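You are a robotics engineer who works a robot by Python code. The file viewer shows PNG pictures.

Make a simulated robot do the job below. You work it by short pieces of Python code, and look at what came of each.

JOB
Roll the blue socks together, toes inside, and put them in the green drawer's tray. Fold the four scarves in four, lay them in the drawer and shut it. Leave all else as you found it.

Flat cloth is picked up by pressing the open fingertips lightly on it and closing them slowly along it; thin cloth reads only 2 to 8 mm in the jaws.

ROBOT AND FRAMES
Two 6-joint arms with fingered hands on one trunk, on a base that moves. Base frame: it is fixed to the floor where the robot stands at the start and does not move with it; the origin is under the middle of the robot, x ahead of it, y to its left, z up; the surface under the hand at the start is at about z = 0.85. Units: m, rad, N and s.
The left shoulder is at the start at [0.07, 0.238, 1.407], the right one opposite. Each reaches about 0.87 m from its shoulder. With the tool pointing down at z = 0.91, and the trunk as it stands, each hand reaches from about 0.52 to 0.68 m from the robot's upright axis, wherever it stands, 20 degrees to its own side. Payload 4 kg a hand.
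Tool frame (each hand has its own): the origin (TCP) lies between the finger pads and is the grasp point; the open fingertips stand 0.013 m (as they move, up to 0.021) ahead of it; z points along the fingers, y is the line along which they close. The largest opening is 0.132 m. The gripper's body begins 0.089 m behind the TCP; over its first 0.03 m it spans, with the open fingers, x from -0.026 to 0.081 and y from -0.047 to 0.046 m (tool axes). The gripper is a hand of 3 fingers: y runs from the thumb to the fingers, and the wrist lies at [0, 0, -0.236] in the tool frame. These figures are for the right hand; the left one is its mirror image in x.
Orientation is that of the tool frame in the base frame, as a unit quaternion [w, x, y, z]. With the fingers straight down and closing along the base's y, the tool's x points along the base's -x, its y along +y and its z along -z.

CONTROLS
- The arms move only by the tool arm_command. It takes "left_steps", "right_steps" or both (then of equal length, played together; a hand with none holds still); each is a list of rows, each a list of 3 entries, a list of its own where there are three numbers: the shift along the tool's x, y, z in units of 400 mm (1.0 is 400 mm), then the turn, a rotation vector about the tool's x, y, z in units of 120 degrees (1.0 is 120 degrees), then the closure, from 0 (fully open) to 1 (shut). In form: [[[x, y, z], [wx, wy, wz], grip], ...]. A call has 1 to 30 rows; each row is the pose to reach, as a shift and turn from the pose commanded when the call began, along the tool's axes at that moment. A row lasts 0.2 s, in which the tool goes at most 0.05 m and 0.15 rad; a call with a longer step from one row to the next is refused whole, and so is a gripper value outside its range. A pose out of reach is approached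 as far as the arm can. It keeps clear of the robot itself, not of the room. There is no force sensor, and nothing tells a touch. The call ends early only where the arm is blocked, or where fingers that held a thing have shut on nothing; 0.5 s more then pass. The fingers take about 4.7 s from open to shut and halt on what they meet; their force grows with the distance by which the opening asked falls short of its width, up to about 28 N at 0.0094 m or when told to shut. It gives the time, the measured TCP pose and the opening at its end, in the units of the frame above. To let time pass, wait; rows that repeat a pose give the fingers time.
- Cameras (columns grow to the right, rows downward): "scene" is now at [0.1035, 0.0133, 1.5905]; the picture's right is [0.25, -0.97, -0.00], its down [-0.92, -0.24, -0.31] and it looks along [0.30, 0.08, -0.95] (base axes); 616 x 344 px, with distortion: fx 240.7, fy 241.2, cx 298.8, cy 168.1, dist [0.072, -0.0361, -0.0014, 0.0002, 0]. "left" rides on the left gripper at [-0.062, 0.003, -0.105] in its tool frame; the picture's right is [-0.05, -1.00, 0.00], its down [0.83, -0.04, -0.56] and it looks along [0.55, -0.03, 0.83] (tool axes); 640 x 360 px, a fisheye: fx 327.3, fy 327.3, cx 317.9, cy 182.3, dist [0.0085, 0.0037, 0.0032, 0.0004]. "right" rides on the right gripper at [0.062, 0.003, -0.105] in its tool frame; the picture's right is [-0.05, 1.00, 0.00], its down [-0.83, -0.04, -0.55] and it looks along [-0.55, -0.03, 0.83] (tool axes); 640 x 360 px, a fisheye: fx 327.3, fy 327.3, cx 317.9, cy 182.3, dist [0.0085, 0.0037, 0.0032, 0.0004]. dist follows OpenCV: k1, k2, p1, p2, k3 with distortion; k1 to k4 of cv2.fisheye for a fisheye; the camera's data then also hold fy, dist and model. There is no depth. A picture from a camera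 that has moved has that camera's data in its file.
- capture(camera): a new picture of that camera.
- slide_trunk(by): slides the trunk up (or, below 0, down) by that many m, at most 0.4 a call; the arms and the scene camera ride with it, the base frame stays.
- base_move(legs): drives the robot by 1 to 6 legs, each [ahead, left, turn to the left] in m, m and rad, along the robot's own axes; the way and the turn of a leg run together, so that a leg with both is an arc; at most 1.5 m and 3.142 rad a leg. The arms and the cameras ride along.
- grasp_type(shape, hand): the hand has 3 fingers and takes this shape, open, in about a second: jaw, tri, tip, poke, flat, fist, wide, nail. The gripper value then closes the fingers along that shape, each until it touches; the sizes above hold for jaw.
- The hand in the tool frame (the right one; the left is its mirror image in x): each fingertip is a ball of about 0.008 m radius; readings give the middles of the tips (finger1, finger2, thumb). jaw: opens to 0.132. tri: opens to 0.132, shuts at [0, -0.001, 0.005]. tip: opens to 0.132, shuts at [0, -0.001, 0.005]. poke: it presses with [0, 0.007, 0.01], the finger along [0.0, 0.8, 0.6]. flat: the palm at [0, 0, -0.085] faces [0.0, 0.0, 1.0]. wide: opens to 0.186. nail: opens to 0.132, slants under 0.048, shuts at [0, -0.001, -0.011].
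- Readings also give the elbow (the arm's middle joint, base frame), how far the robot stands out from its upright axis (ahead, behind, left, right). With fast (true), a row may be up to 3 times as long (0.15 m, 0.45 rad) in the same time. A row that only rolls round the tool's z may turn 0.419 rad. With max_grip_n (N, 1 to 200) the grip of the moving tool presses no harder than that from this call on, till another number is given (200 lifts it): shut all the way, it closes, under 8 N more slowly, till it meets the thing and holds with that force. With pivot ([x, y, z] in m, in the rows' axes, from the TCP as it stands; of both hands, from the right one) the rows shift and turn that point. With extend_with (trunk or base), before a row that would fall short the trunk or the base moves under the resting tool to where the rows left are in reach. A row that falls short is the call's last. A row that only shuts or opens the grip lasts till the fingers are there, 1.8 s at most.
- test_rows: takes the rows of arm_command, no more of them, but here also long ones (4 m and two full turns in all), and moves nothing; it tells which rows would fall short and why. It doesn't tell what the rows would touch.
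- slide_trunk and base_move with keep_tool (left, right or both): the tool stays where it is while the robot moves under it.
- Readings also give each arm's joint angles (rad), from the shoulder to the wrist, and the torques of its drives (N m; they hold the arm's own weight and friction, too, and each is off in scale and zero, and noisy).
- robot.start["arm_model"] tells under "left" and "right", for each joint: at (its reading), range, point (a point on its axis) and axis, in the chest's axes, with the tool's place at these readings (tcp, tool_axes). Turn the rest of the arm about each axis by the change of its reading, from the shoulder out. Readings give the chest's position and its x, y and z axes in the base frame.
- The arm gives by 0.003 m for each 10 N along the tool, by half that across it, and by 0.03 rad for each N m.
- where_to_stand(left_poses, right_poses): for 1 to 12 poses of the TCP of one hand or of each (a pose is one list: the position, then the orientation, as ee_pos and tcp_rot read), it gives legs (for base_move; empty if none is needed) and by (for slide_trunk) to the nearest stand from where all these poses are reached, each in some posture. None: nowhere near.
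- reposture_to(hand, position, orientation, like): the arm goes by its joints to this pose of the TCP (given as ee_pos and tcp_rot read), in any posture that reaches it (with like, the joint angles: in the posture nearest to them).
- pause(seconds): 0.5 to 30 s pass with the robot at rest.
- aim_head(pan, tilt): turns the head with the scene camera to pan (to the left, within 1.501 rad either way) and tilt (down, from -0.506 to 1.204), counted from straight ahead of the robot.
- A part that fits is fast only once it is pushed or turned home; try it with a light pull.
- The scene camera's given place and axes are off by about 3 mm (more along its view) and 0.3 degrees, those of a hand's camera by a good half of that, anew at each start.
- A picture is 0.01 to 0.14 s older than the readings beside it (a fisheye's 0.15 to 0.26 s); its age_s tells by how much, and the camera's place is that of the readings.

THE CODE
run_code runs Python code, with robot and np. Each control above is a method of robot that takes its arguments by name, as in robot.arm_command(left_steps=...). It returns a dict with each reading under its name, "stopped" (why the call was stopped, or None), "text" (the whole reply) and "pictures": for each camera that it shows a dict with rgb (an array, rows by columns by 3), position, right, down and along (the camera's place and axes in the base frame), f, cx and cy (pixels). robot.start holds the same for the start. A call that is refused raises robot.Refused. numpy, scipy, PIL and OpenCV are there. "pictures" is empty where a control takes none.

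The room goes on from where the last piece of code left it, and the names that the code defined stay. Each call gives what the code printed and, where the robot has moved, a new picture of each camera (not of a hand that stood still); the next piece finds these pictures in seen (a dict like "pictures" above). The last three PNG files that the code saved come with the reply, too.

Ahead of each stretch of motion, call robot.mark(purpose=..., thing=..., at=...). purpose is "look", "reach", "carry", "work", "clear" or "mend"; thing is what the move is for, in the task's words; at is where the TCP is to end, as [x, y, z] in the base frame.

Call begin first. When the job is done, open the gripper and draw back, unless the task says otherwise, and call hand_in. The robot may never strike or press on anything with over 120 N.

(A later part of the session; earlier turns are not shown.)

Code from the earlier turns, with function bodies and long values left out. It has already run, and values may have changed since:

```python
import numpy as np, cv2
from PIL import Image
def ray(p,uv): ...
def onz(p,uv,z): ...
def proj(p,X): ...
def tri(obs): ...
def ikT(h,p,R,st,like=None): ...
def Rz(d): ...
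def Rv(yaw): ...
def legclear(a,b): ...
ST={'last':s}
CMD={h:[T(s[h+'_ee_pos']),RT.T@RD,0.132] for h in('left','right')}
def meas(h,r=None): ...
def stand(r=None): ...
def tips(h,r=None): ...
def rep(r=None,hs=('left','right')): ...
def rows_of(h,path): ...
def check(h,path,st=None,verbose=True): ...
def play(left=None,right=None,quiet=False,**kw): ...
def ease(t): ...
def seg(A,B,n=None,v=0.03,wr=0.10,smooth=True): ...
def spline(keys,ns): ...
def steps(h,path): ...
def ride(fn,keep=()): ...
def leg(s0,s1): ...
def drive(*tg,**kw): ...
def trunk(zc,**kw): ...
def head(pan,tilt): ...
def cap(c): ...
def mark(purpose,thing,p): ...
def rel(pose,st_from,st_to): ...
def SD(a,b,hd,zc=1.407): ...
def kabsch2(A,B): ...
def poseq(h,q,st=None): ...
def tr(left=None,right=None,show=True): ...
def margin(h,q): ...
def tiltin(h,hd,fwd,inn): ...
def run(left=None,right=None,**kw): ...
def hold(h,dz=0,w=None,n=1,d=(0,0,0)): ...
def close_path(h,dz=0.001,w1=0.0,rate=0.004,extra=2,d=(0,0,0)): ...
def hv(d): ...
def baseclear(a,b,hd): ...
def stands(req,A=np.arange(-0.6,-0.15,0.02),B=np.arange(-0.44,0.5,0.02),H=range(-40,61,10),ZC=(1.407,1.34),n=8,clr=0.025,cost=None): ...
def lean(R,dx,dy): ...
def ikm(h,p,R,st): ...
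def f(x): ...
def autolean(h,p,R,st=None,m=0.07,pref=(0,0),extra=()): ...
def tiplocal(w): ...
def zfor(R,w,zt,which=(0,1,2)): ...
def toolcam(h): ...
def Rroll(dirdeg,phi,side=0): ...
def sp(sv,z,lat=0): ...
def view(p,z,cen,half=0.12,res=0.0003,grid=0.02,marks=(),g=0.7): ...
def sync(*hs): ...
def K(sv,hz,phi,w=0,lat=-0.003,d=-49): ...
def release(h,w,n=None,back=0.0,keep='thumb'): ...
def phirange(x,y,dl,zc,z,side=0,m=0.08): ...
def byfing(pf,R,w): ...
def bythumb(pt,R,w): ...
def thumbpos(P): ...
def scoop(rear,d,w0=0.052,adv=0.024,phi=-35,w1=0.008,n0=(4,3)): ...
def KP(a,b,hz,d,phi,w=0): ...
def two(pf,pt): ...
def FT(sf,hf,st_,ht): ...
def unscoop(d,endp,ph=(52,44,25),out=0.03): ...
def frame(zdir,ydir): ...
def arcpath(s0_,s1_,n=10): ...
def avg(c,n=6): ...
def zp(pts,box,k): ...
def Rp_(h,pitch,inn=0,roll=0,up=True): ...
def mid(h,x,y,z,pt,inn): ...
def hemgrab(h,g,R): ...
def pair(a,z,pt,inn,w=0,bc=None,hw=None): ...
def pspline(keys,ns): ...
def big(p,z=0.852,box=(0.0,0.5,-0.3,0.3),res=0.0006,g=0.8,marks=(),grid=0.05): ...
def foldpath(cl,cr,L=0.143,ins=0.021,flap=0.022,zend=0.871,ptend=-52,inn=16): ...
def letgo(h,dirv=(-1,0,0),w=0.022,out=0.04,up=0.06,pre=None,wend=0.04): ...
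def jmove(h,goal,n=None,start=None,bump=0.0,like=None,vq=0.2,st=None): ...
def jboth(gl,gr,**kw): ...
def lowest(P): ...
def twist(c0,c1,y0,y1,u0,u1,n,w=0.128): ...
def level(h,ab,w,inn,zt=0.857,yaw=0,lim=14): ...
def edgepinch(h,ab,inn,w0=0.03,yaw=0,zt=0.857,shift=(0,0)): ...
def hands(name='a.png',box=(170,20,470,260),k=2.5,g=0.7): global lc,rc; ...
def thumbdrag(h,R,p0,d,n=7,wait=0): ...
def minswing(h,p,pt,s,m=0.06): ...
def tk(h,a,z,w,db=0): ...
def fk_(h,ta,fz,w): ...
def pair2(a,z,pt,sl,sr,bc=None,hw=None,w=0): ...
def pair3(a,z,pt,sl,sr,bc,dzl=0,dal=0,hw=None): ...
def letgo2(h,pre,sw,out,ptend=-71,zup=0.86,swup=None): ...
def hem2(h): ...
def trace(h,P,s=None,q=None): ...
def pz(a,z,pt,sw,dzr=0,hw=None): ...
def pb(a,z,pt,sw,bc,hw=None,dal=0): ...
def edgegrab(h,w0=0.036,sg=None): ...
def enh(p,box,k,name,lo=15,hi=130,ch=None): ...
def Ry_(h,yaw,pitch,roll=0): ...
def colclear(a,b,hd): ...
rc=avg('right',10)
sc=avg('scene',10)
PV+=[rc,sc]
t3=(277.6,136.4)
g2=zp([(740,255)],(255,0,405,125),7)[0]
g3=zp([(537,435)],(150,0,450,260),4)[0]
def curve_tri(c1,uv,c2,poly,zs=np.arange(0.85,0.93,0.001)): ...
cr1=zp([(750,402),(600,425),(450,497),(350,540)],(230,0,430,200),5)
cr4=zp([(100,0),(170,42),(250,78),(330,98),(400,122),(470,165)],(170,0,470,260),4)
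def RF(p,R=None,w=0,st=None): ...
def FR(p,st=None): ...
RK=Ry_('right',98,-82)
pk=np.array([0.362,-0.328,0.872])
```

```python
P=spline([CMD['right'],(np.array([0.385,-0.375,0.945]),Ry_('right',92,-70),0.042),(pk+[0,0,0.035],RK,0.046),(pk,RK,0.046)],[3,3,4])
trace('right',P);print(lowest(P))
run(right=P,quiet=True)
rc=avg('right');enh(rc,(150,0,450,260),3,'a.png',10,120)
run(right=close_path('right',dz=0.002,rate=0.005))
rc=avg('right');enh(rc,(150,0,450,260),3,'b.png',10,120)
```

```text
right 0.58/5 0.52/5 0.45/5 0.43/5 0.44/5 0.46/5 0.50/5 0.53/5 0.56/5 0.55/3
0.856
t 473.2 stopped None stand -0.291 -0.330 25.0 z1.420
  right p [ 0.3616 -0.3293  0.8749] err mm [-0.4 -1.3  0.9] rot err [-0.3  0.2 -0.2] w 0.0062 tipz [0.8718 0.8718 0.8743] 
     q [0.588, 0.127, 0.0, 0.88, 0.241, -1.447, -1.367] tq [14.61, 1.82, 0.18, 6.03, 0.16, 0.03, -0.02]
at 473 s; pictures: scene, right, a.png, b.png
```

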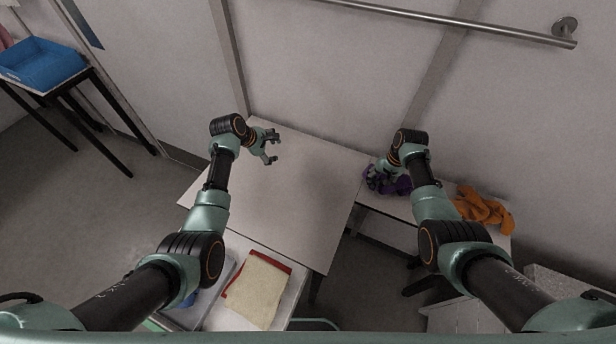

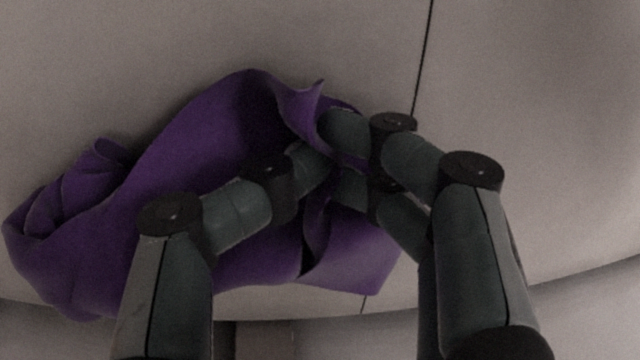

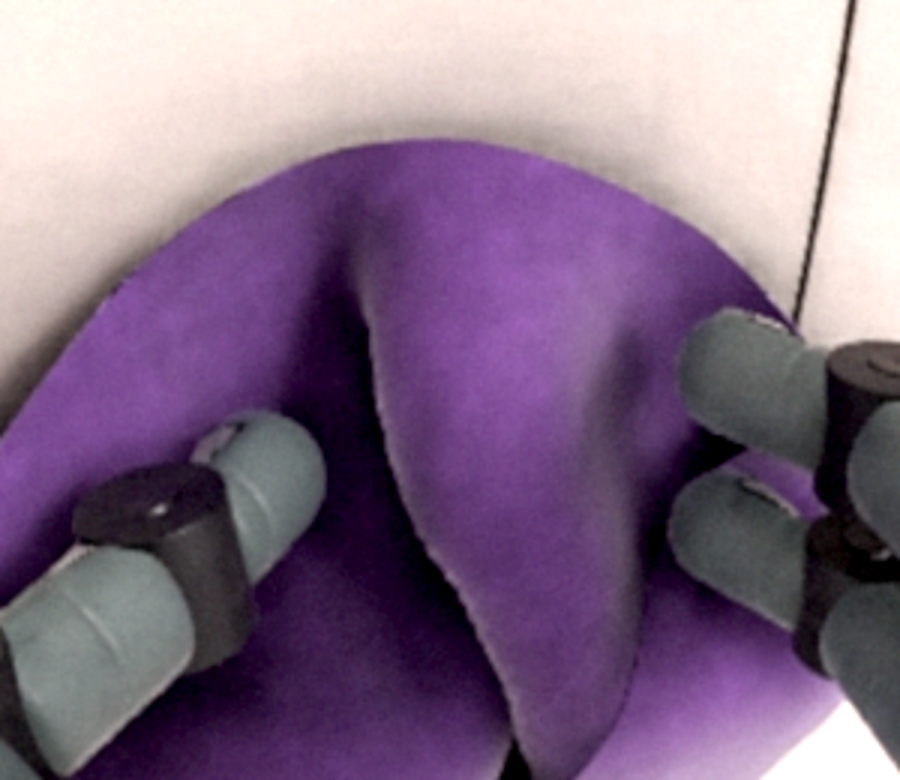

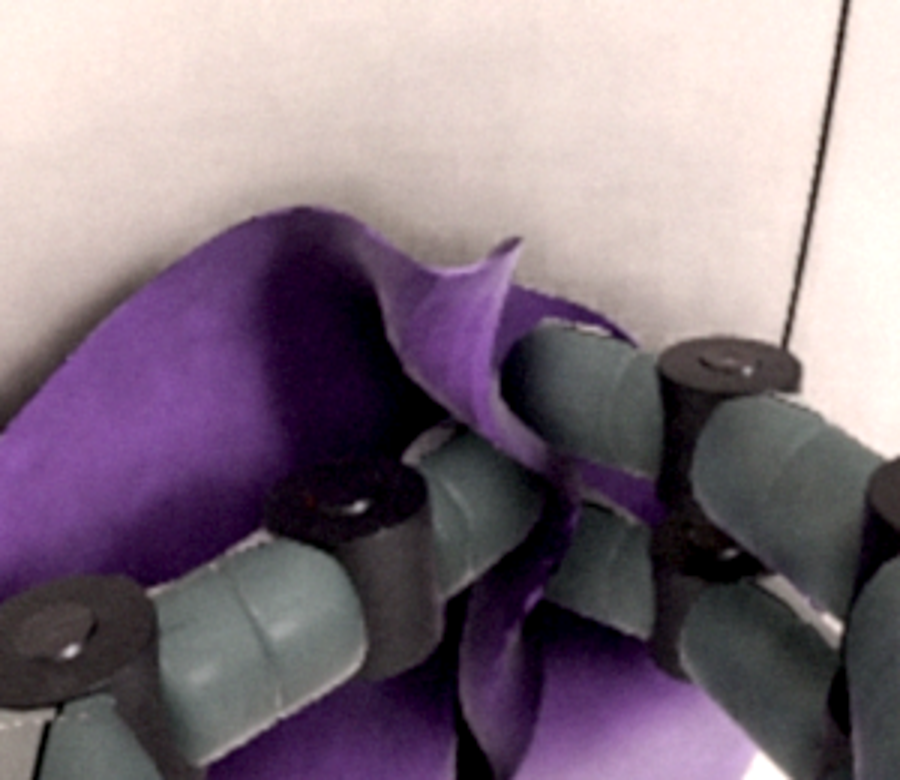

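```python
up=(np.array([0.345,-0.31,1.0]),Ry_('right',96,-72),0)
HP=RF((0.50,-0.01,1.40),Rp_('right',-45,74),0)
B=seg(CMD['right'],up,n=5)
B+=jmove('right',HP,start=up)
gl=RF((0.47,0.17,1.05),Rz(10)@Rp_('left',-90,100),0.05);ql=ikT('left',gl[0],gl[1],stand());print(ql)
A=jmove('left',gl,n=len(B),like=ql[0])
trace('right',B);trace('left',A);print(steps('right',B),steps('left',A),lowest(A))
print([FR(p).round(2).tolist() for p,R,w in B][::2]);print([FR(p).round(2).tolist() for p,R,w in A][::2])
mark('carry','purple scarf',HP[0])
run(A,B)
```

```text
(array([ 0.1314,  0.3411,  0.    ,  1.1285,  2.0979, -1.596 , -0.2834]), np.float64(0.4111008547448918), 5)
right 0.51/5 0.43/5 0.34/5 0.28/5 0.24/5 0.24/5 0.25/5 0.25/5 0.26/5 0.27/5 0.28/5 0.28/5 0.29/5 0.30/5 0.31/5 0.32/5 0.32/5 0.33/5 0.34/5 0.34/5 0.35/5 0.35/5
left 0.22/1 0.24/1 0.26/1 0.29/1 0.33/1 0.36/1 0.40/1 0.43/1 0.47/1 0.51/1 0.56/1 0.55/5 0.54/5 0.52/5 0.50/5 0.48/5 0.47/5 0.45/5 0.44/5 0.43/5 0.42/5 0.41/5
(np.float64(0.0372), np.float64(0.101)) (np.float64(0.0148), np.float64(0.079)) 0.935
[[0.59, -0.27, 0.89], [0.59, -0.26, 0.95], [0.58, -0.25, 1.0], [0.6, -0.23, 1.03], [0.61, -0.19, 1.07], [0.61, -0.15, 1.12], [0.61, -0.11, 1.18], [0.59, -0.07, 1.25], [0.57, -0.05, 1.3], [0.54, -0.03, 1.35], [0.51, -0.01, 1.39]]
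[[0.66, 0.08, 0.98], [0.64, 0.08, 0.97], [0.62, 0.08, 0.96], [0.59, 0.07, 0.95], [0.57, 0.08, 0.96], [0.54, 0.08, 0.96], [0.52, 0.09, 0.98], [0.51, 0.11, 0.99], [0.49, 0.13, 1.01], [0.48, 0.15, 1.03], [0.47, 0.16, 1.04]]
t 478.8 stopped None stand -0.292 -0.329 25.0 z1.420
  left p [0.0622 0.0238 1.0501] err mm [-1.   0.7  0.1] rot err [ 0.3  0.1 -0.3] w 0.0483 tipz [1.0631 1.0388 1.0512] 
     q [0.126, 0.346, 0.0, 1.145, 2.096, -1.592, -0.279] tq [6.21, 5.51, 0.51, 6.16, 1.01, -0.19, -0.03]
  right p [ 0.1674 -0.1273  1.4001] err mm [ 0.9 -0.   0.1] rot err [-0.4 -0.1  0.1] w 0.0057 tipz [1.4138 1.3972 1.398 ] 
     q [0.637, 0.005, 0.0, 2.039, 1.307, -1.66, 0.309] tq [12.85, -0.51, 0.19, 3.81, 0.58, 0.98, -0.03]
at 479 s; pictures: scene, right, left
```

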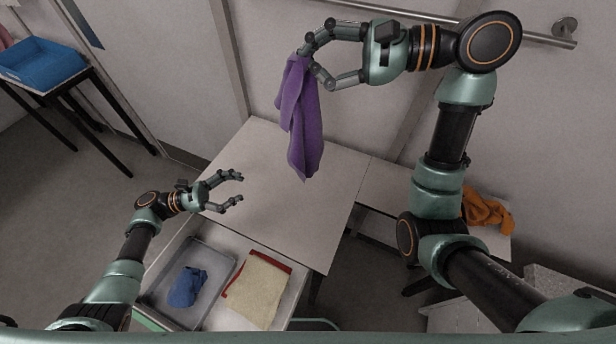

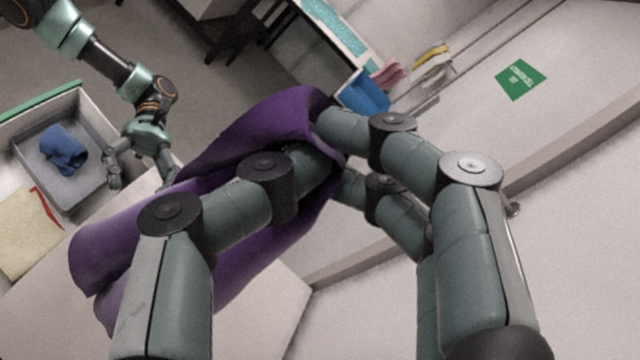

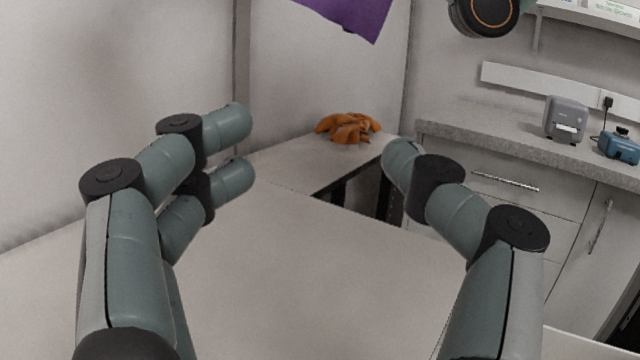

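```python
sc=avg('scene',8);lc=avg('left',8);rc=avg('right',8)
enh(sc,(255,30,355,195),6,'a.png',10,130);enh(lc,(270,0,410,70),7,'b.png',10,130);enh(rc,(40,60,360,360),3,'c.png',10,130)
```

```text
at 482 s; pictures: a.png, b.png, c.png
```

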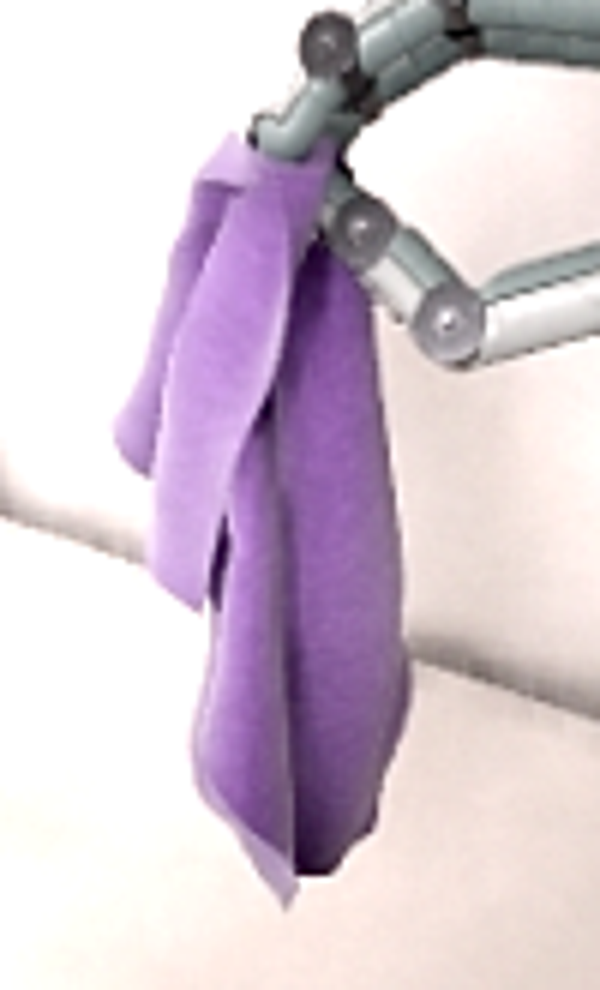

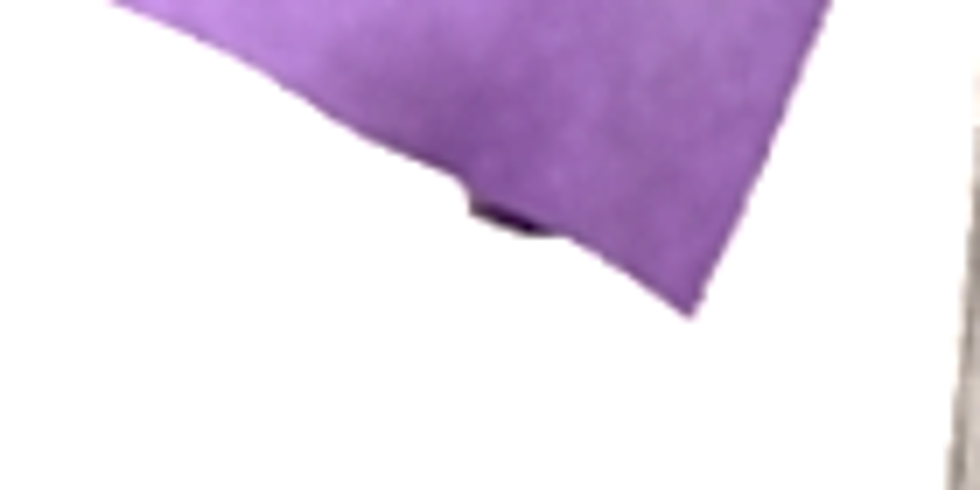

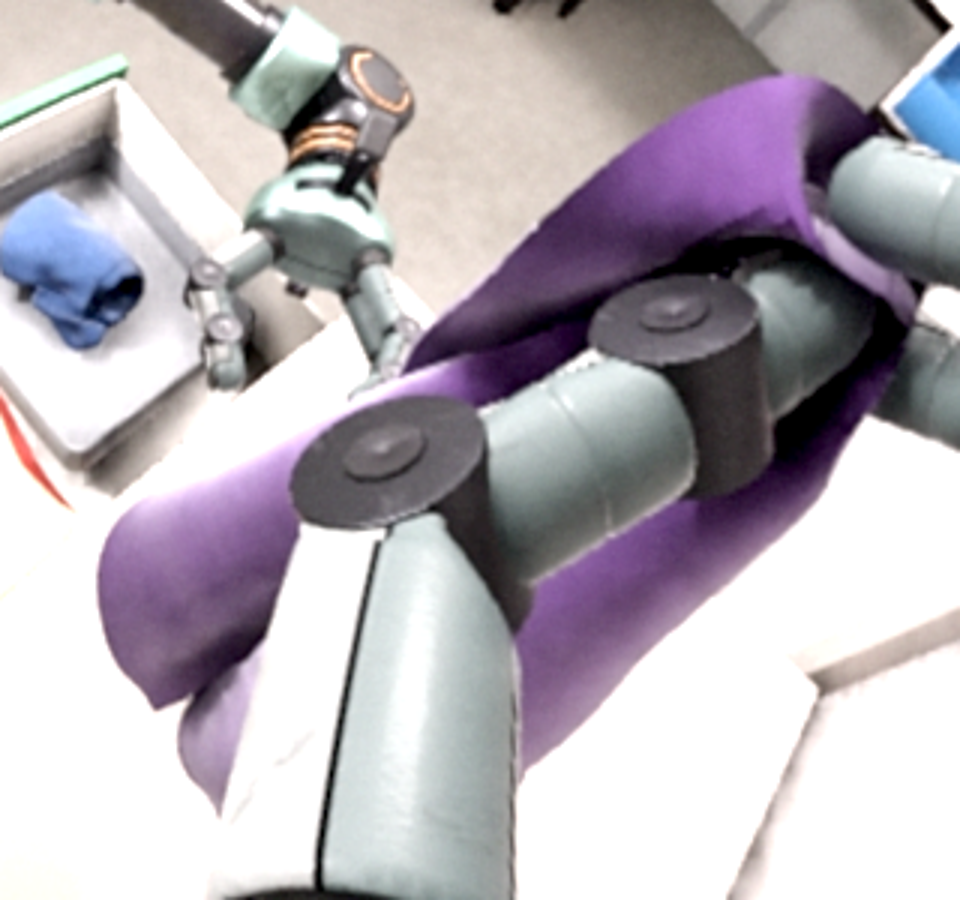

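```python
sc=avg('scene',4);lc=avg('left',4);rc=avg('right',4)
enh(sc,(275,130,335,190),15,'a.png',10,130);enh(lc,(270,0,410,70),7,'b.png',10,130)
X,e=tri([(sc,(302.6,180.9)),(lc,(368.4,45.0))]);print(X,FR(X),e)
```

```text
[ 0.1278 -0.1436  1.0967] [ 0.459  -0.0096  1.0967] [array([0. , 0.2]), array([-0.6, -0.4])]
at 482 s; pictures: a.png, b.png
```

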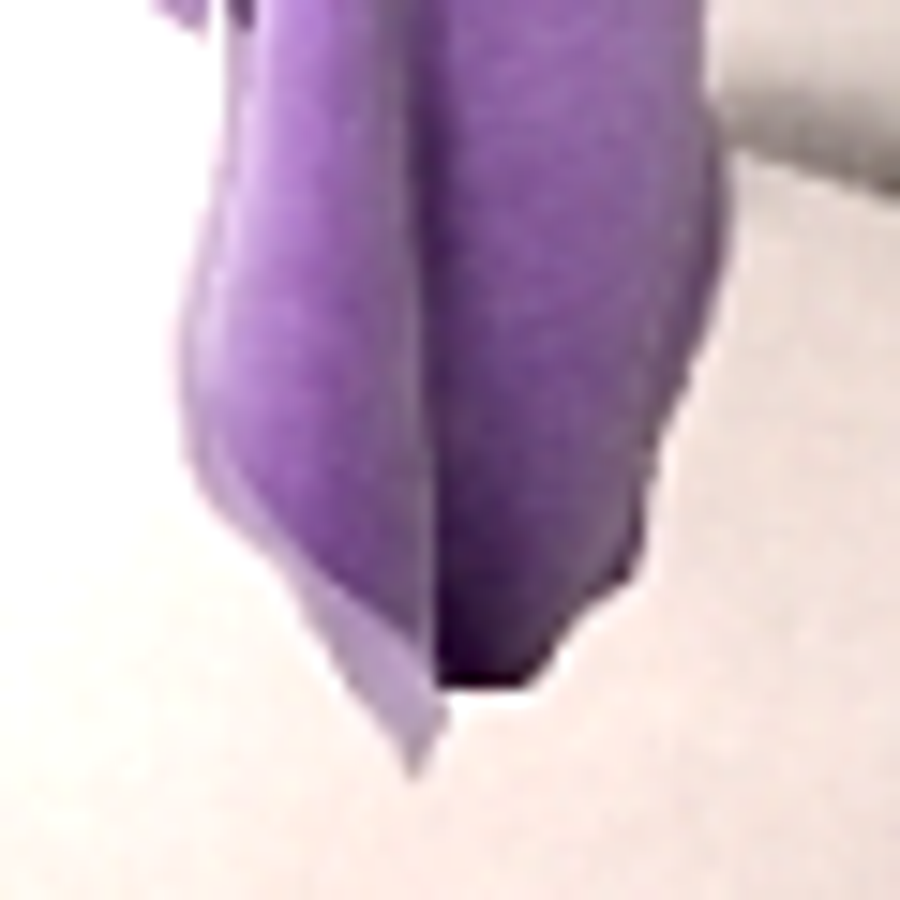

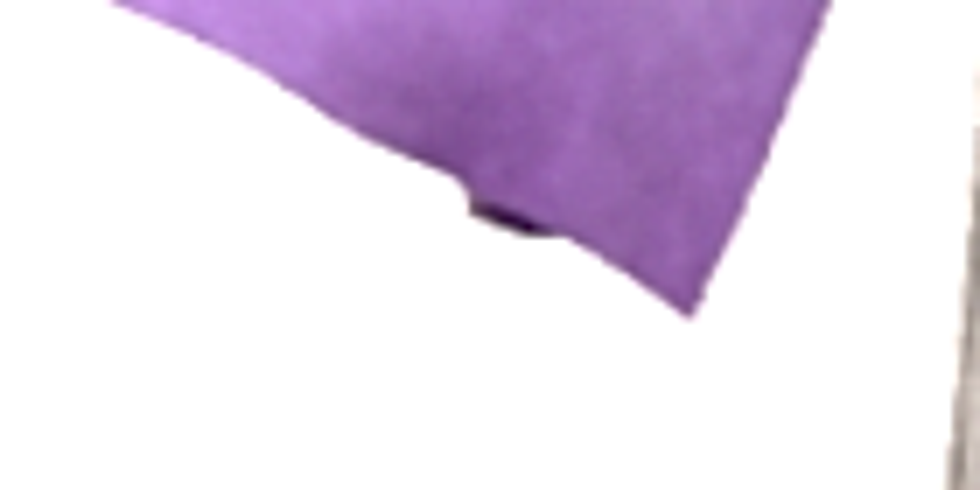

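```python
def ctri(c1,uv,c2,poly,rng=(0.08,0.6)):
    poly=np.array(poly,float);D=np.vstack([np.linspace(poly[i],poly[i+1],60) for i in range(len(poly)-1)])
    d=ray(c1,[uv])[0];X=c1['position']+np.arange(*rng,0.0005)[:,None]*d;e=np.linalg.norm(proj(c2,X)[:,None]-D[None],axis=2).min(1);e=np.nan_to_num(e,nan=99);i=e.argmin();return X[i],round(float(e[i]),1)
bs,bl=(275,130,335,190),(270,0,410,70)
far_s=zp([(415,778),(350,690),(300,600),(215,515),(185,430)],bs,15);near_s=zp([(415,778),(448,720),(435,650),(330,580),(230,470)],bs,15)
for u in zp([(570,238),(460,178),(365,135),(240,60)],bl,7):
    Y,e=ctri(lc,u,sc,far_s,(0.2,0.4));print('far',(FR(Y)-FR(X)).round(3),e)
for u in zp([(740,220),(780,120),(830,0)],bl,7):
    Y,e=ctri(lc,u,sc,near_s,(0.2,0.4));print('near',(FR(Y)-FR(X)).round(3),e)
Y,e=tri([(sc,(307,175.4)),(lc,(346,33))]);print((FR(Y)-FR(X)).round(3),e)
print(FR(lc['position']),FR(sc['position']))
```

```text
far [0.014 0.013 0.008] 0.0
far [0.027 0.021 0.014] 0.1
far [0.036 0.031 0.018] 0.1
far [0.049 0.04  0.025] 0.1
near [-0.006 -0.     0.013] 0.0
near [-0.01  -0.002  0.026] 0.0
near [-0.015 -0.004  0.042] 0.1
[ 0.017 -0.011  0.007] [array([-0.1, -1.4]), array([3.2, 2.4])]
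[0.4545 0.2823 1.0937] [0.1263 0.0003 1.6219]
at 482 s; pictures: none, as the robot has not moved
```

```python
ply=zp([(435,688),(525,688),(560,625),(630,575),(650,480)],bs,15)
for u in zp([(475,210),(535,235)],bl,7):
    Y,e=ctri(lc,u,sc,ply,(0.2,0.45));print('other',(FR(Y)-FR(X)).round(3),e)
off=FR(X)-FR(meas('right')[0]);print(off)
qL=np.array(ST['last']['left_joint angles']);qR=np.array(ST['last']['right_joint angles']);out=[]
for x in (0.52,0.58,0.64,0.68):
  for y in (0.0,0.03,0.06,0.09):
    for z in (1.42,1.5):
      mr=ikT('right',*RF((x,y,z),Rp_('right',-45,74))[:2],stand(),like=qR)[1]
      if mr<0.05: continue
      for yaw,pt in ((-55,42),(-55,33),(-65,38)):
        c=np.array([x,y,z])+off+[0.006,0.008,0.02]
        q,ml,j=ikT('left',*RF(c,Ry_('left',yaw,pt))[:2],stand(),like=qL)
        if ml>0.05: out.append((round(float(min(mr,ml)),2),x,y,z,yaw,pt,round(float(mr),2),round(float(ml),2),q.round(2).tolist()))
for o in sorted(out,reverse=True)[:14]: print(o)
```

```text
other [ 0.031 -0.034  0.013] 0.0
other [ 0.021 -0.023  0.01 ] 0.0
[-0.0429  0.0019 -0.3034]
(0.46, 0.68, 0.06, 1.5, -65, 38, 0.49, 0.46, [0.54, 0.0, 0.0, 0.84, 2.32, -1.36, -2.0])
(0.41, 0.68, 0.06, 1.42, -55, 33, 0.43, 0.41, [0.49, -0.01, 0.0, 0.71, 2.35, -1.31, -2.24])
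(0.38, 0.68, 0.09, 1.5, -55, 42, 0.38, 0.41, [0.45, 0.01, 0.0, 0.93, 2.46, -1.27, -2.13])
(0.38, 0.68, 0.09, 1.5, -55, 33, 0.38, 0.47, [0.38, 0.05, 0.0, 1.14, 2.3, -1.12, -1.96])
(0.38, 0.68, 0.09, 1.5, -65, 38, 0.38, 0.5, [0.54, 0.06, 0.0, 0.83, 2.36, -1.39, -1.97])
(0.36, 0.64, 0.06, 1.5, -65, 38, 0.43, 0.36, [0.37, 0.0, 0.0, 1.1, 2.31, -1.3, -1.93])
(0.35, 0.68, 0.03, 1.5, -65, 38, 0.48, 0.35, [0.54, -0.05, 0.0, 0.83, 2.29, -1.33, -2.02])
(0.34, 0.68, 0.06, 1.5, -55, 33, 0.49, 0.34, [0.38, -0.01, 0.0, 1.15, 2.25, -1.09, -1.98])
(0.32, 0.68, 0.06, 1.5, -55, 42, 0.49, 0.32, [0.45, -0.04, 0.0, 0.93, 2.42, -1.25, -2.16])
(0.32, 0.64, 0.06, 1.42, -55, 33, 0.33, 0.32, [0.3, -0.01, 0.0, 0.99, 2.32, -1.25, -2.17])
(0.31, 0.68, 0.09, 1.42, -55, 33, 0.31, 0.4, [0.49, 0.04, 0.0, 0.7, 2.38, -1.34, -2.21])
(0.31, 0.68, 0.03, 1.42, -55, 33, 0.5, 0.31, [0.49, -0.06, 0.0, 0.7, 2.32, -1.29, -2.27])
(0.31, 0.64, 0.06, 1.5, -55, 33, 0.43, 0.31, [0.23, -0.01, 0.0, 1.34, 2.23, -1.06, -1.93])
(0.31, 0.64, 0.06, 1.42, -55, 42, 0.33, 0.31, [0.43, -0.04, 0.0, 0.69, 2.46, -1.45, -2.33])
at 482 s; pictures: none, as the robot has not moved
```

```python
HP=RF((0.63,0.06,1.44),Rp_('right',-45,74),0)
cpos=np.array([0.63,0.06,1.44])+off
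RL_=Ry_('left',-57,38)
gl=RF(cpos+[-0.04,0.07,-0.035],RL_,0.04)
B=seg(CMD['right'],HP,n=14);A=jmove('left',gl,n=14)
trace('left',A);trace('right',B);print(steps('left',A));print([FR(p).round(2).tolist() for p,R,w in A][::2])
mark('reach','purple scarf',RF(cpos))
run(A,B)
```

```text
left 0.42/5 0.42/5 0.43/5 0.44/5 0.45/5 0.46/5 0.47/5 0.48/5 0.49/5 0.48/4 0.45/4 0.42/4 0.40/4 0.38/4
right 0.35/5 0.35/5 0.34/5 0.34/5 0.35/5 0.35/5 0.35/1 0.34/1 0.33/1 0.33/1 0.32/1 0.32/1 0.32/1 0.32/1
(np.float64(0.0091), np.float64(0.165))
[[0.47, 0.17, 1.05], [0.48, 0.16, 1.06], [0.5, 0.15, 1.07], [0.51, 0.15, 1.08], [0.52, 0.14, 1.09], [0.54, 0.14, 1.1], [0.54, 0.13, 1.1]]
Traceback (most recent call last):
  File "code183", line 8, in <module>
    run(A,B)
    ~~~^^^^^
  File "code17", line 9, in run
    sp=steps(h,p); assert sp[0]<=0.0499 and sp[1]<=0.1499 or kw.get('fast'),(h,sp)
                          ^^^^^^^^^^^^^^^^^^^^^^^^^^^^^^^^^^^^^^^^^^^^^^^^^
AssertionError: ('left', (np.float64(0.0091), np.float64(0.165)))
at 482 s; pictures: none, as the robot has not moved
```

```python
sc=avg('scene',4);lc=avg('left',4)
enh(sc,(250,0,340,160),6,'a.png',10,130);enh(lc,(150,0,450,260),3.5,'b.png',10,150)
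print(proj(sc,[RF(cpos)]),proj(lc,[RF(cpos)]))
```

```text
[[276.3451 133.7876]] [[190.4126 -11.1957]]
at 482 s; pictures: a.png, b.png
```

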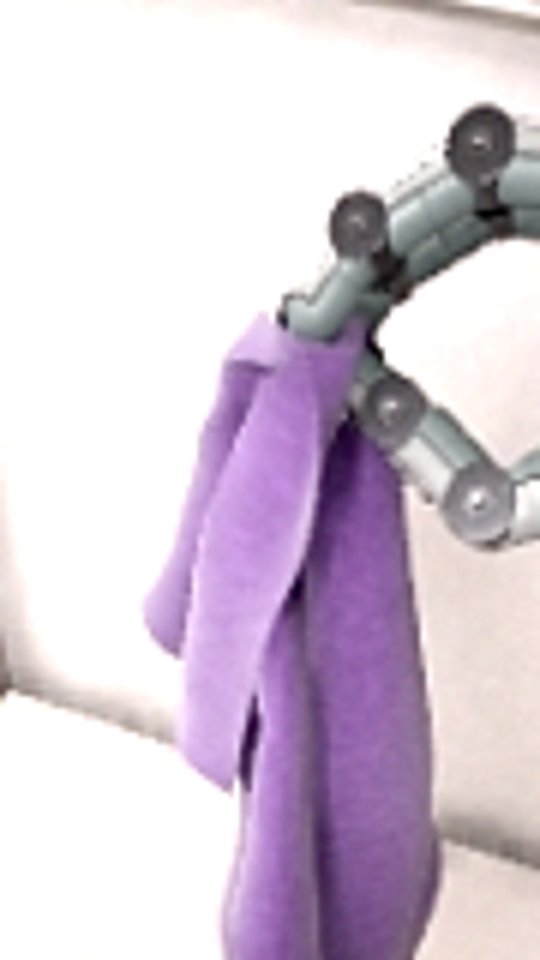

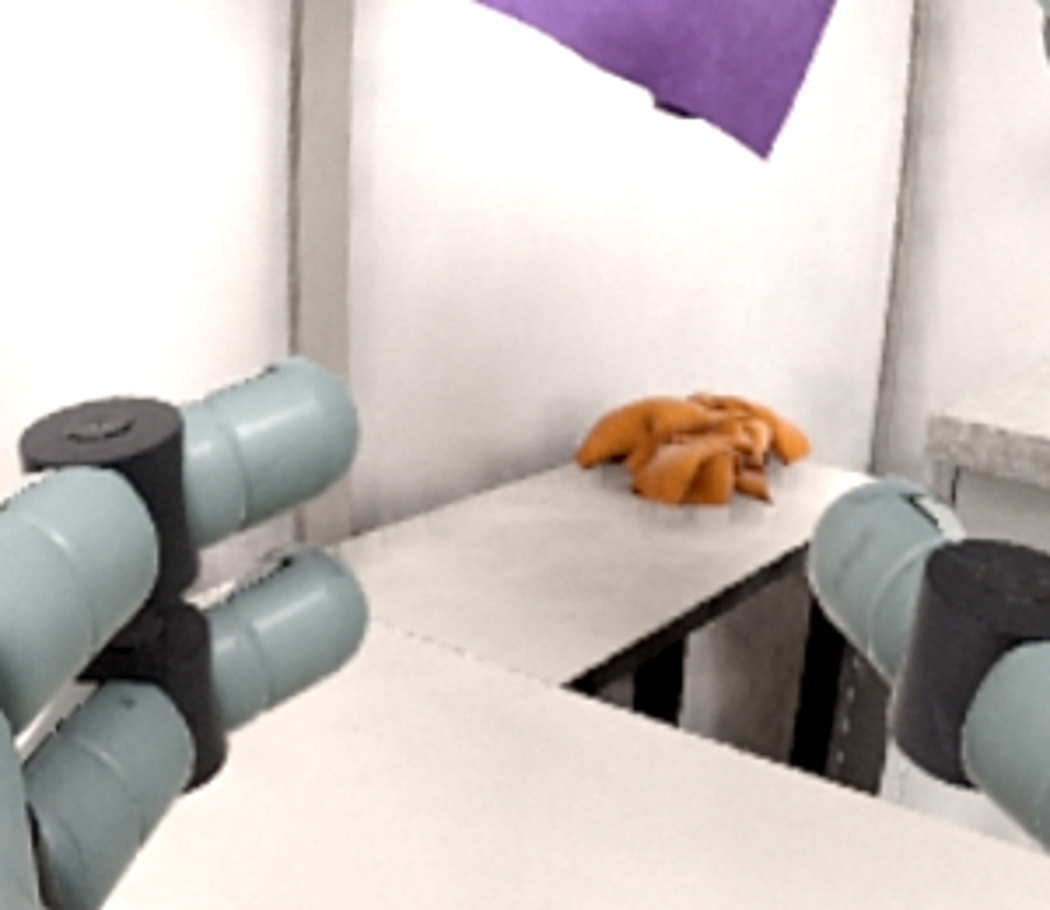

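```python
B=seg(CMD['right'],HP,n=17);A=jmove('left',gl,n=17)
run(A,B)
```

```text
t 485.4 stopped None stand -0.291 -0.329 25.0 z1.420
  left p [0.1465 0.0223 1.1013] err mm [-1.1  0.4 -0.3] rot err [ 0.2 -0.  -0.1] w 0.0395 tipz [1.1272 1.1277 1.0806] 
     q [0.218, 0.098, 0.0, 0.925, 2.48, -1.477, -2.218] tq [7.32, 1.13, 0.48, 6.46, 0.79, -0.43, 0.02]
  right p [ 0.2547 -0.008   1.4393] err mm [ 1.5  0.2 -0.7] rot err [-0.4  0.1  0.1] w 0.0048 tipz [1.453  1.4364 1.4372] 
     q [0.993, -0.178, 0.0, 1.421, 1.114, -1.567, 0.065] tq [17.39, -2.55, 0.18, 5.5, 0.59, 0.81, -0.02]
at 486 s; pictures: scene, right, left
```

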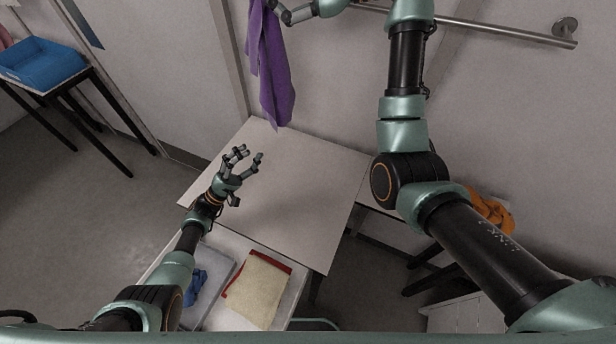

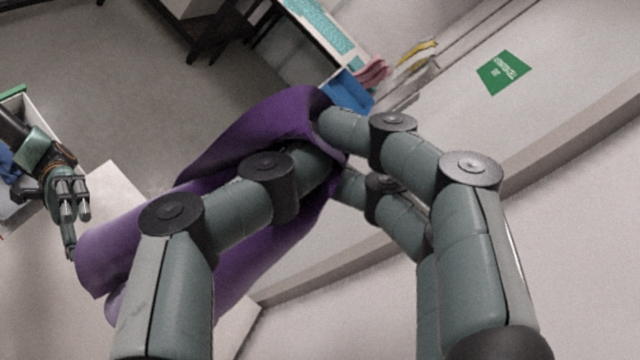

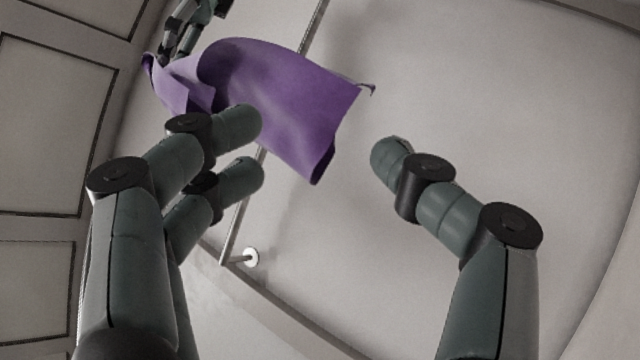

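```python
sc=avg('scene',3);lc=avg('left',3)
sc=avg('scene',4);lc=avg('left',4)
enh(sc,(250,90,310,150),14,'a.png',10,130);enh(lc,(180,20,420,220),5,'b.png',10,150)
print(proj(sc,[RF(cpos)]),proj(lc,[RF(cpos)]))
```

```text
[[276.2992 133.6201]] [[356.0338  89.1023]]
at 487 s; pictures: a.png, b.png
```

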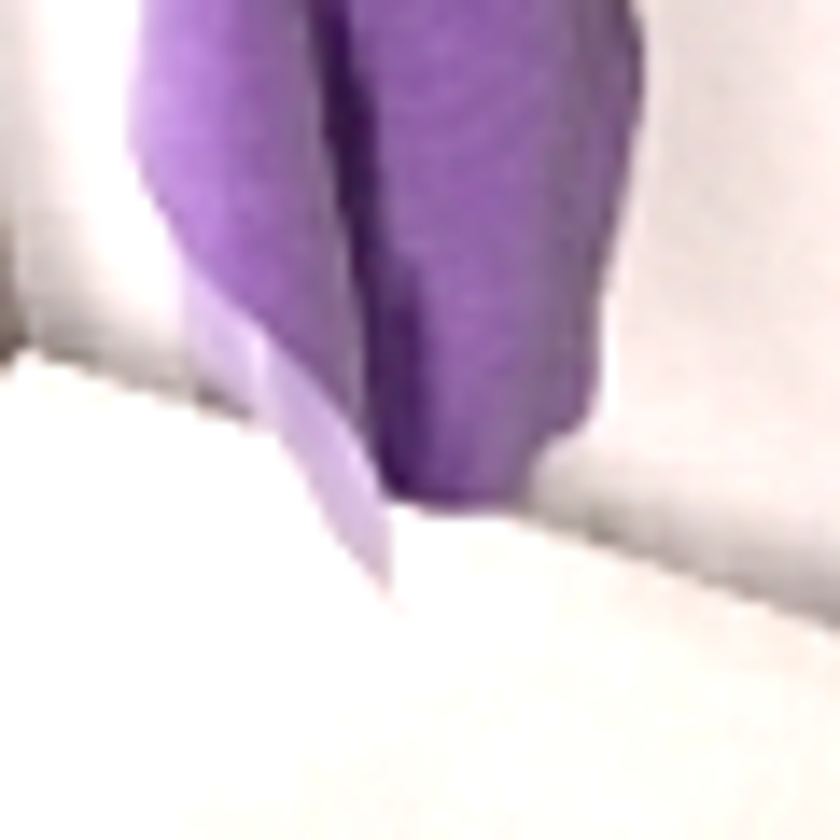

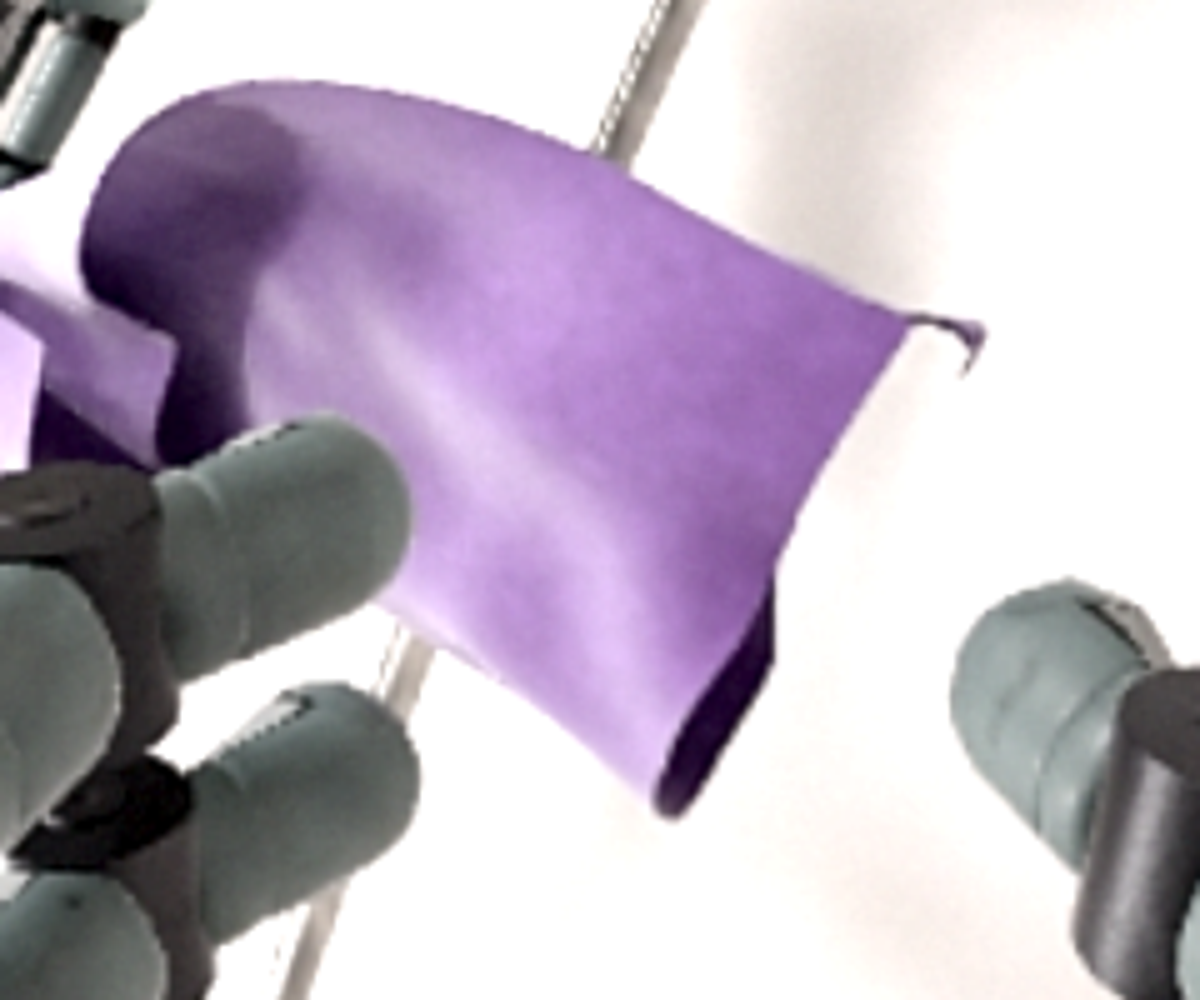

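```python
X,e=tri([(sc,(277.5,132.2)),(lc,(360.6,83.6))]);print(FR(X),e)
Y,e=tri([(sc,zp([(460,512)],(250,90),14)[0]),(lc,zp([(975,335)],(180,20),5)[0])]);print(FR(Y)-FR(X),e)
bis=np.array([0.27,0.35,0.9]);gc=FR(X)+0.026*bis-0.004*RL_[:,2]
g=RF(gc,RL_,0.036)
P=spline([CMD['left'],(g[0]+RF([-0.008,0.012,-0.036])-RF([0,0,0]),g[1],0.038),(g[0]+[0,0,-0.018],g[1],0.038),g],[4,2,3]);trace('left',P)
run(left=P)
lc=avg('left',4);enh(lc,(180,20,460,260),4,'b.png',10,150)
```

```text
[0.5894 0.057  1.1382] [array([0.6, 0.4]), array([-2.2,  2.1])]
[ 0.019  -0.0143  0.0026] [array([1.1, 0.8]), array([-3.9,  3.7])]
left 0.41/4 0.41/1 0.37/1 0.34/1 0.31/1 0.29/1 0.29/1 0.29/1 0.29/1
t 489.3 stopped None stand -0.291 -0.329 25.0 z1.420
  left p [ 0.2177 -0.0148  1.1596] err mm [-0.7 -0.1  0.4] rot err [ 0.1  0.1 -0.2] w 0.0357 tipz [1.1838 1.1837 1.1398] 
     q [0.298, -0.023, 0.0, 1.026, 2.365, -1.297, -2.145] tq [8.26, -0.99, 0.44, 7.05, 0.75, -0.33, -0.01]
at 490 s; pictures: scene, left, b.png
```

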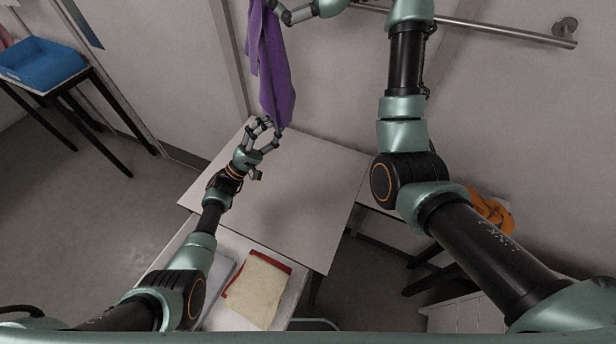

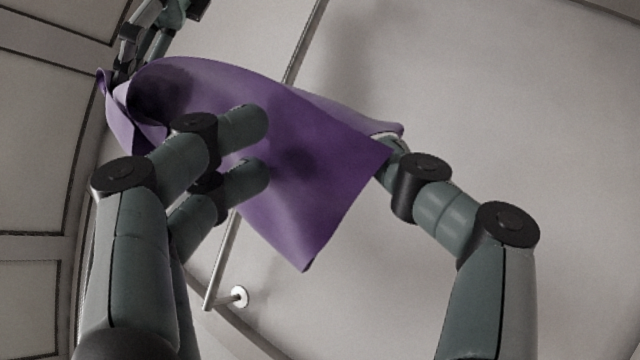

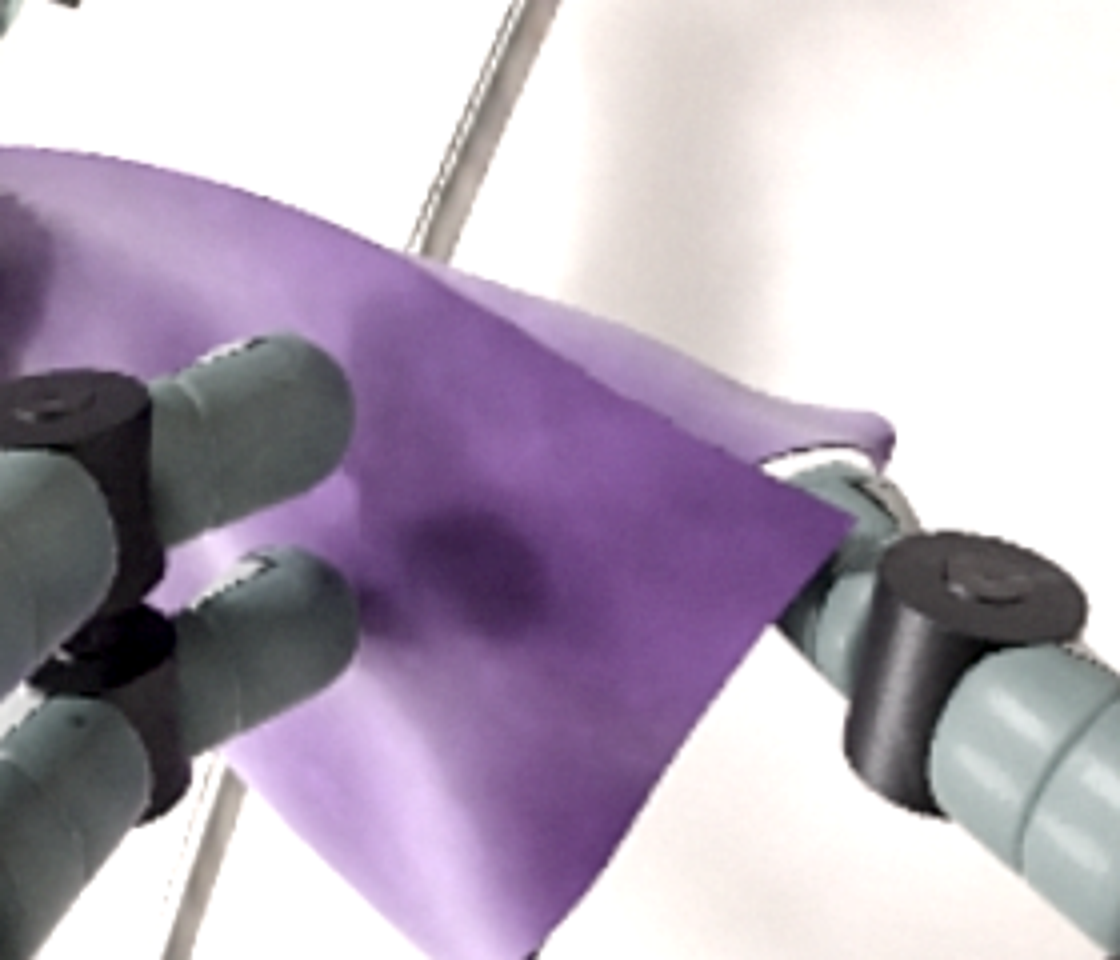

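```python
run(left=close_path('left',dz=0,rate=0.005))
lc=avg('left',4);enh(lc,(180,20,460,260),4,'b.png',10,150)
sc=avg('scene',4);enh(sc,(220,60,320,180),7,'a.png',10,150)
```

```text
t 492.1 stopped None stand -0.291 -0.329 25.0 z1.420
  left p [ 0.2177 -0.0148  1.1594] err mm [-0.7 -0.1  0.2] rot err [ 0.1  0.1 -0.2] w 0.0057 tipz [1.1672 1.1658 1.1558] 
     q [0.298, -0.023, 0.0, 1.025, 2.367, -1.299, -2.145] tq [8.17, -0.61, 0.46, 7.2, 0.69, -0.31, -0.03]
at 493 s; pictures: scene, left, b.png, a.png
```

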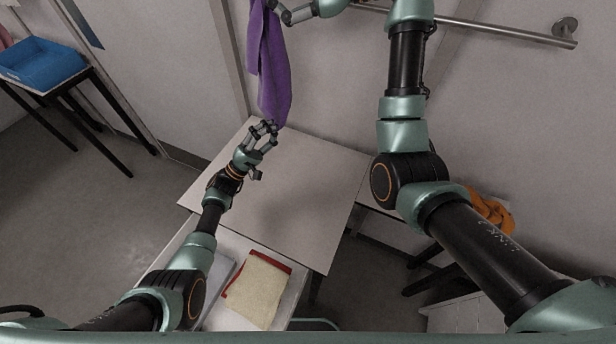

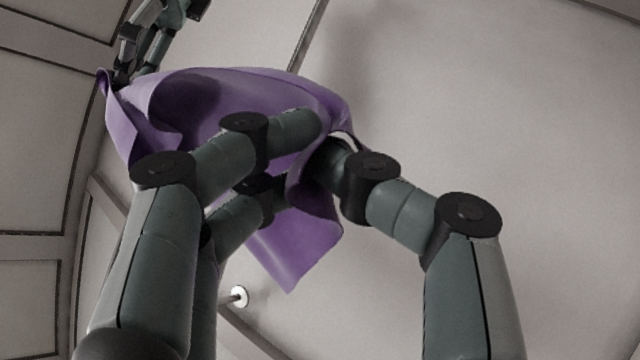

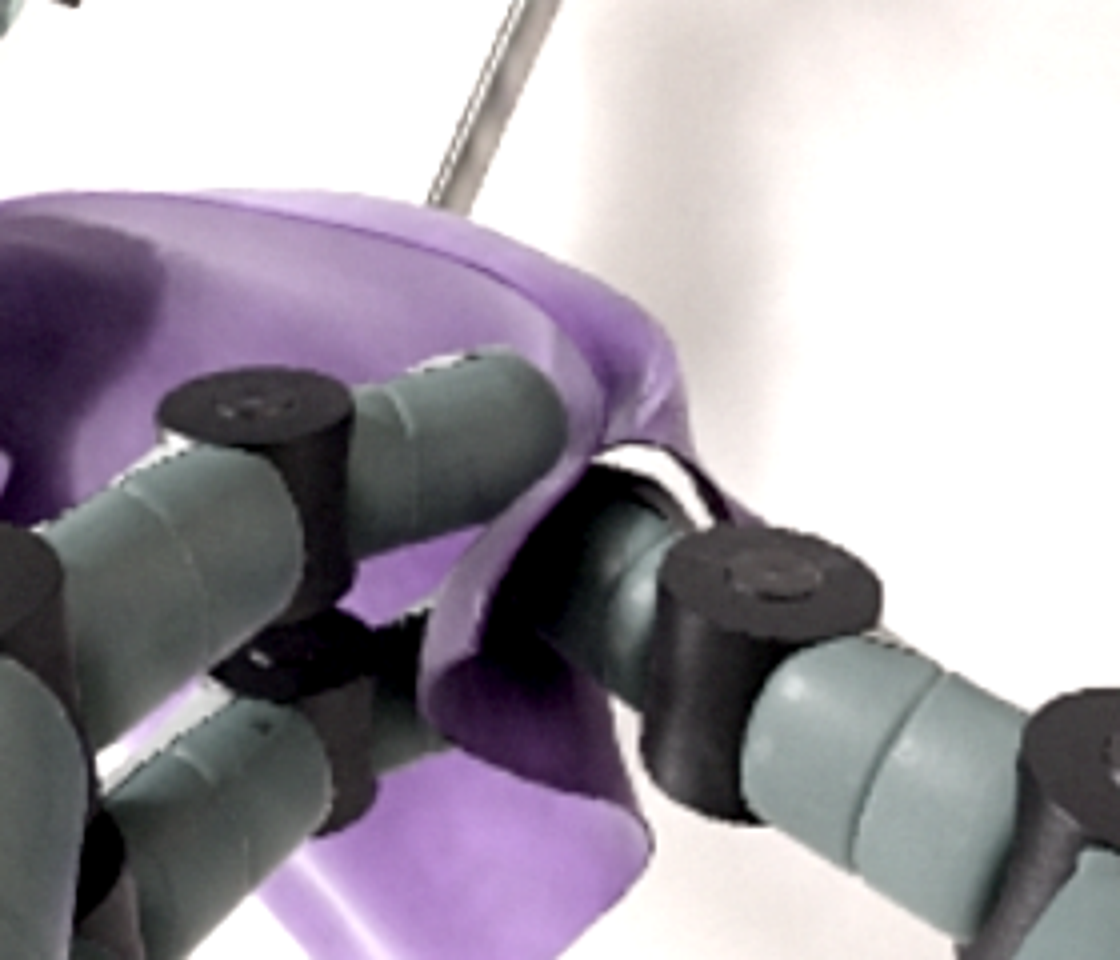

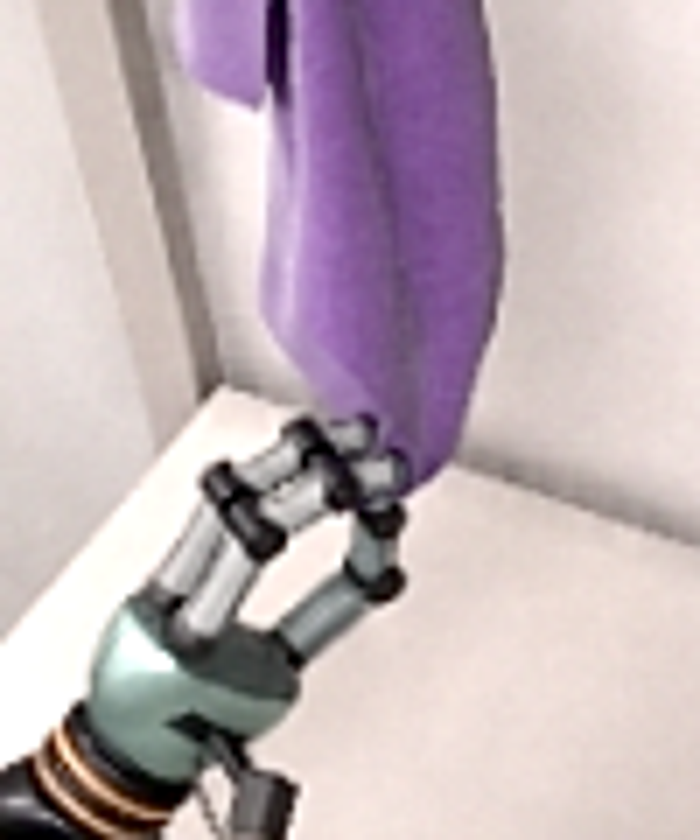

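```python
A=spline([CMD['left'],RF((0.59,0.125,1.22),Ry_('left',-60,20),0),RF((0.60,0.12,1.32),Ry_('left',-66,0),0)],[5,6])
B=spline([CMD['right'],RF((0.62,-0.03,1.40),Rp_('right',-48,70),0),RF((0.60,-0.10,1.30),Rp_('right',-55,65),0)],[5,6])
trace('left',A);trace('right',B);print([round(float(np.linalg.norm(a[0]-b[0])),2) for a,b in zip(A,B)])
mark('work','purple scarf',A[-1][0])
run(A,B)
sc=avg('scene',3);enh(sc,(200,10,400,190),5,'a.png',10,150)
```

```text
left 0.39/1 0.50/1 0.60/1 0.69/4 0.76/4 0.83/1 0.88/3 0.83/3 0.80/3 0.78/3 0.77/3
right 0.41/1 0.41/5 0.40/5 0.40/5 0.39/5 0.39/5 0.38/5 0.38/5 0.39/5 0.39/5 0.40/5
[0.27, 0.26, 0.25, 0.25, 0.24, 0.23, 0.22, 0.22, 0.21, 0.21, 0.22]
t 496.1 stopped None stand -0.291 -0.329 25.0 z1.420
  left p [0.2015 0.0331 1.3198] err mm [-0.3 -0.6 -0.2] rot err [ 0.1 -0.1 -0. ] w 0.0052 tipz [1.3269 1.3254 1.3146] 
     q [0.449, 0.342, 0.0, 1.752, 1.651, -1.175, -0.897] tq [8.89, 4.18, 0.58, 6.43, 0.88, 0.7, -0.02]
  right p [ 0.2958 -0.1671  1.3001] err mm [ 0.9 -1.4  0.1] rot err [-0.2 -0.1  0. ] w 0.0048 tipz [1.3127 1.2948 1.2983] 
     q [0.668, 0.237, 0.0, 1.641, 1.372, -1.609, 0.119] tq [15.24, 2.18, 0.15, 5.11, 0.76, 0.65, -0.03]
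at 497 s; pictures: scene, right, left, a.png
```

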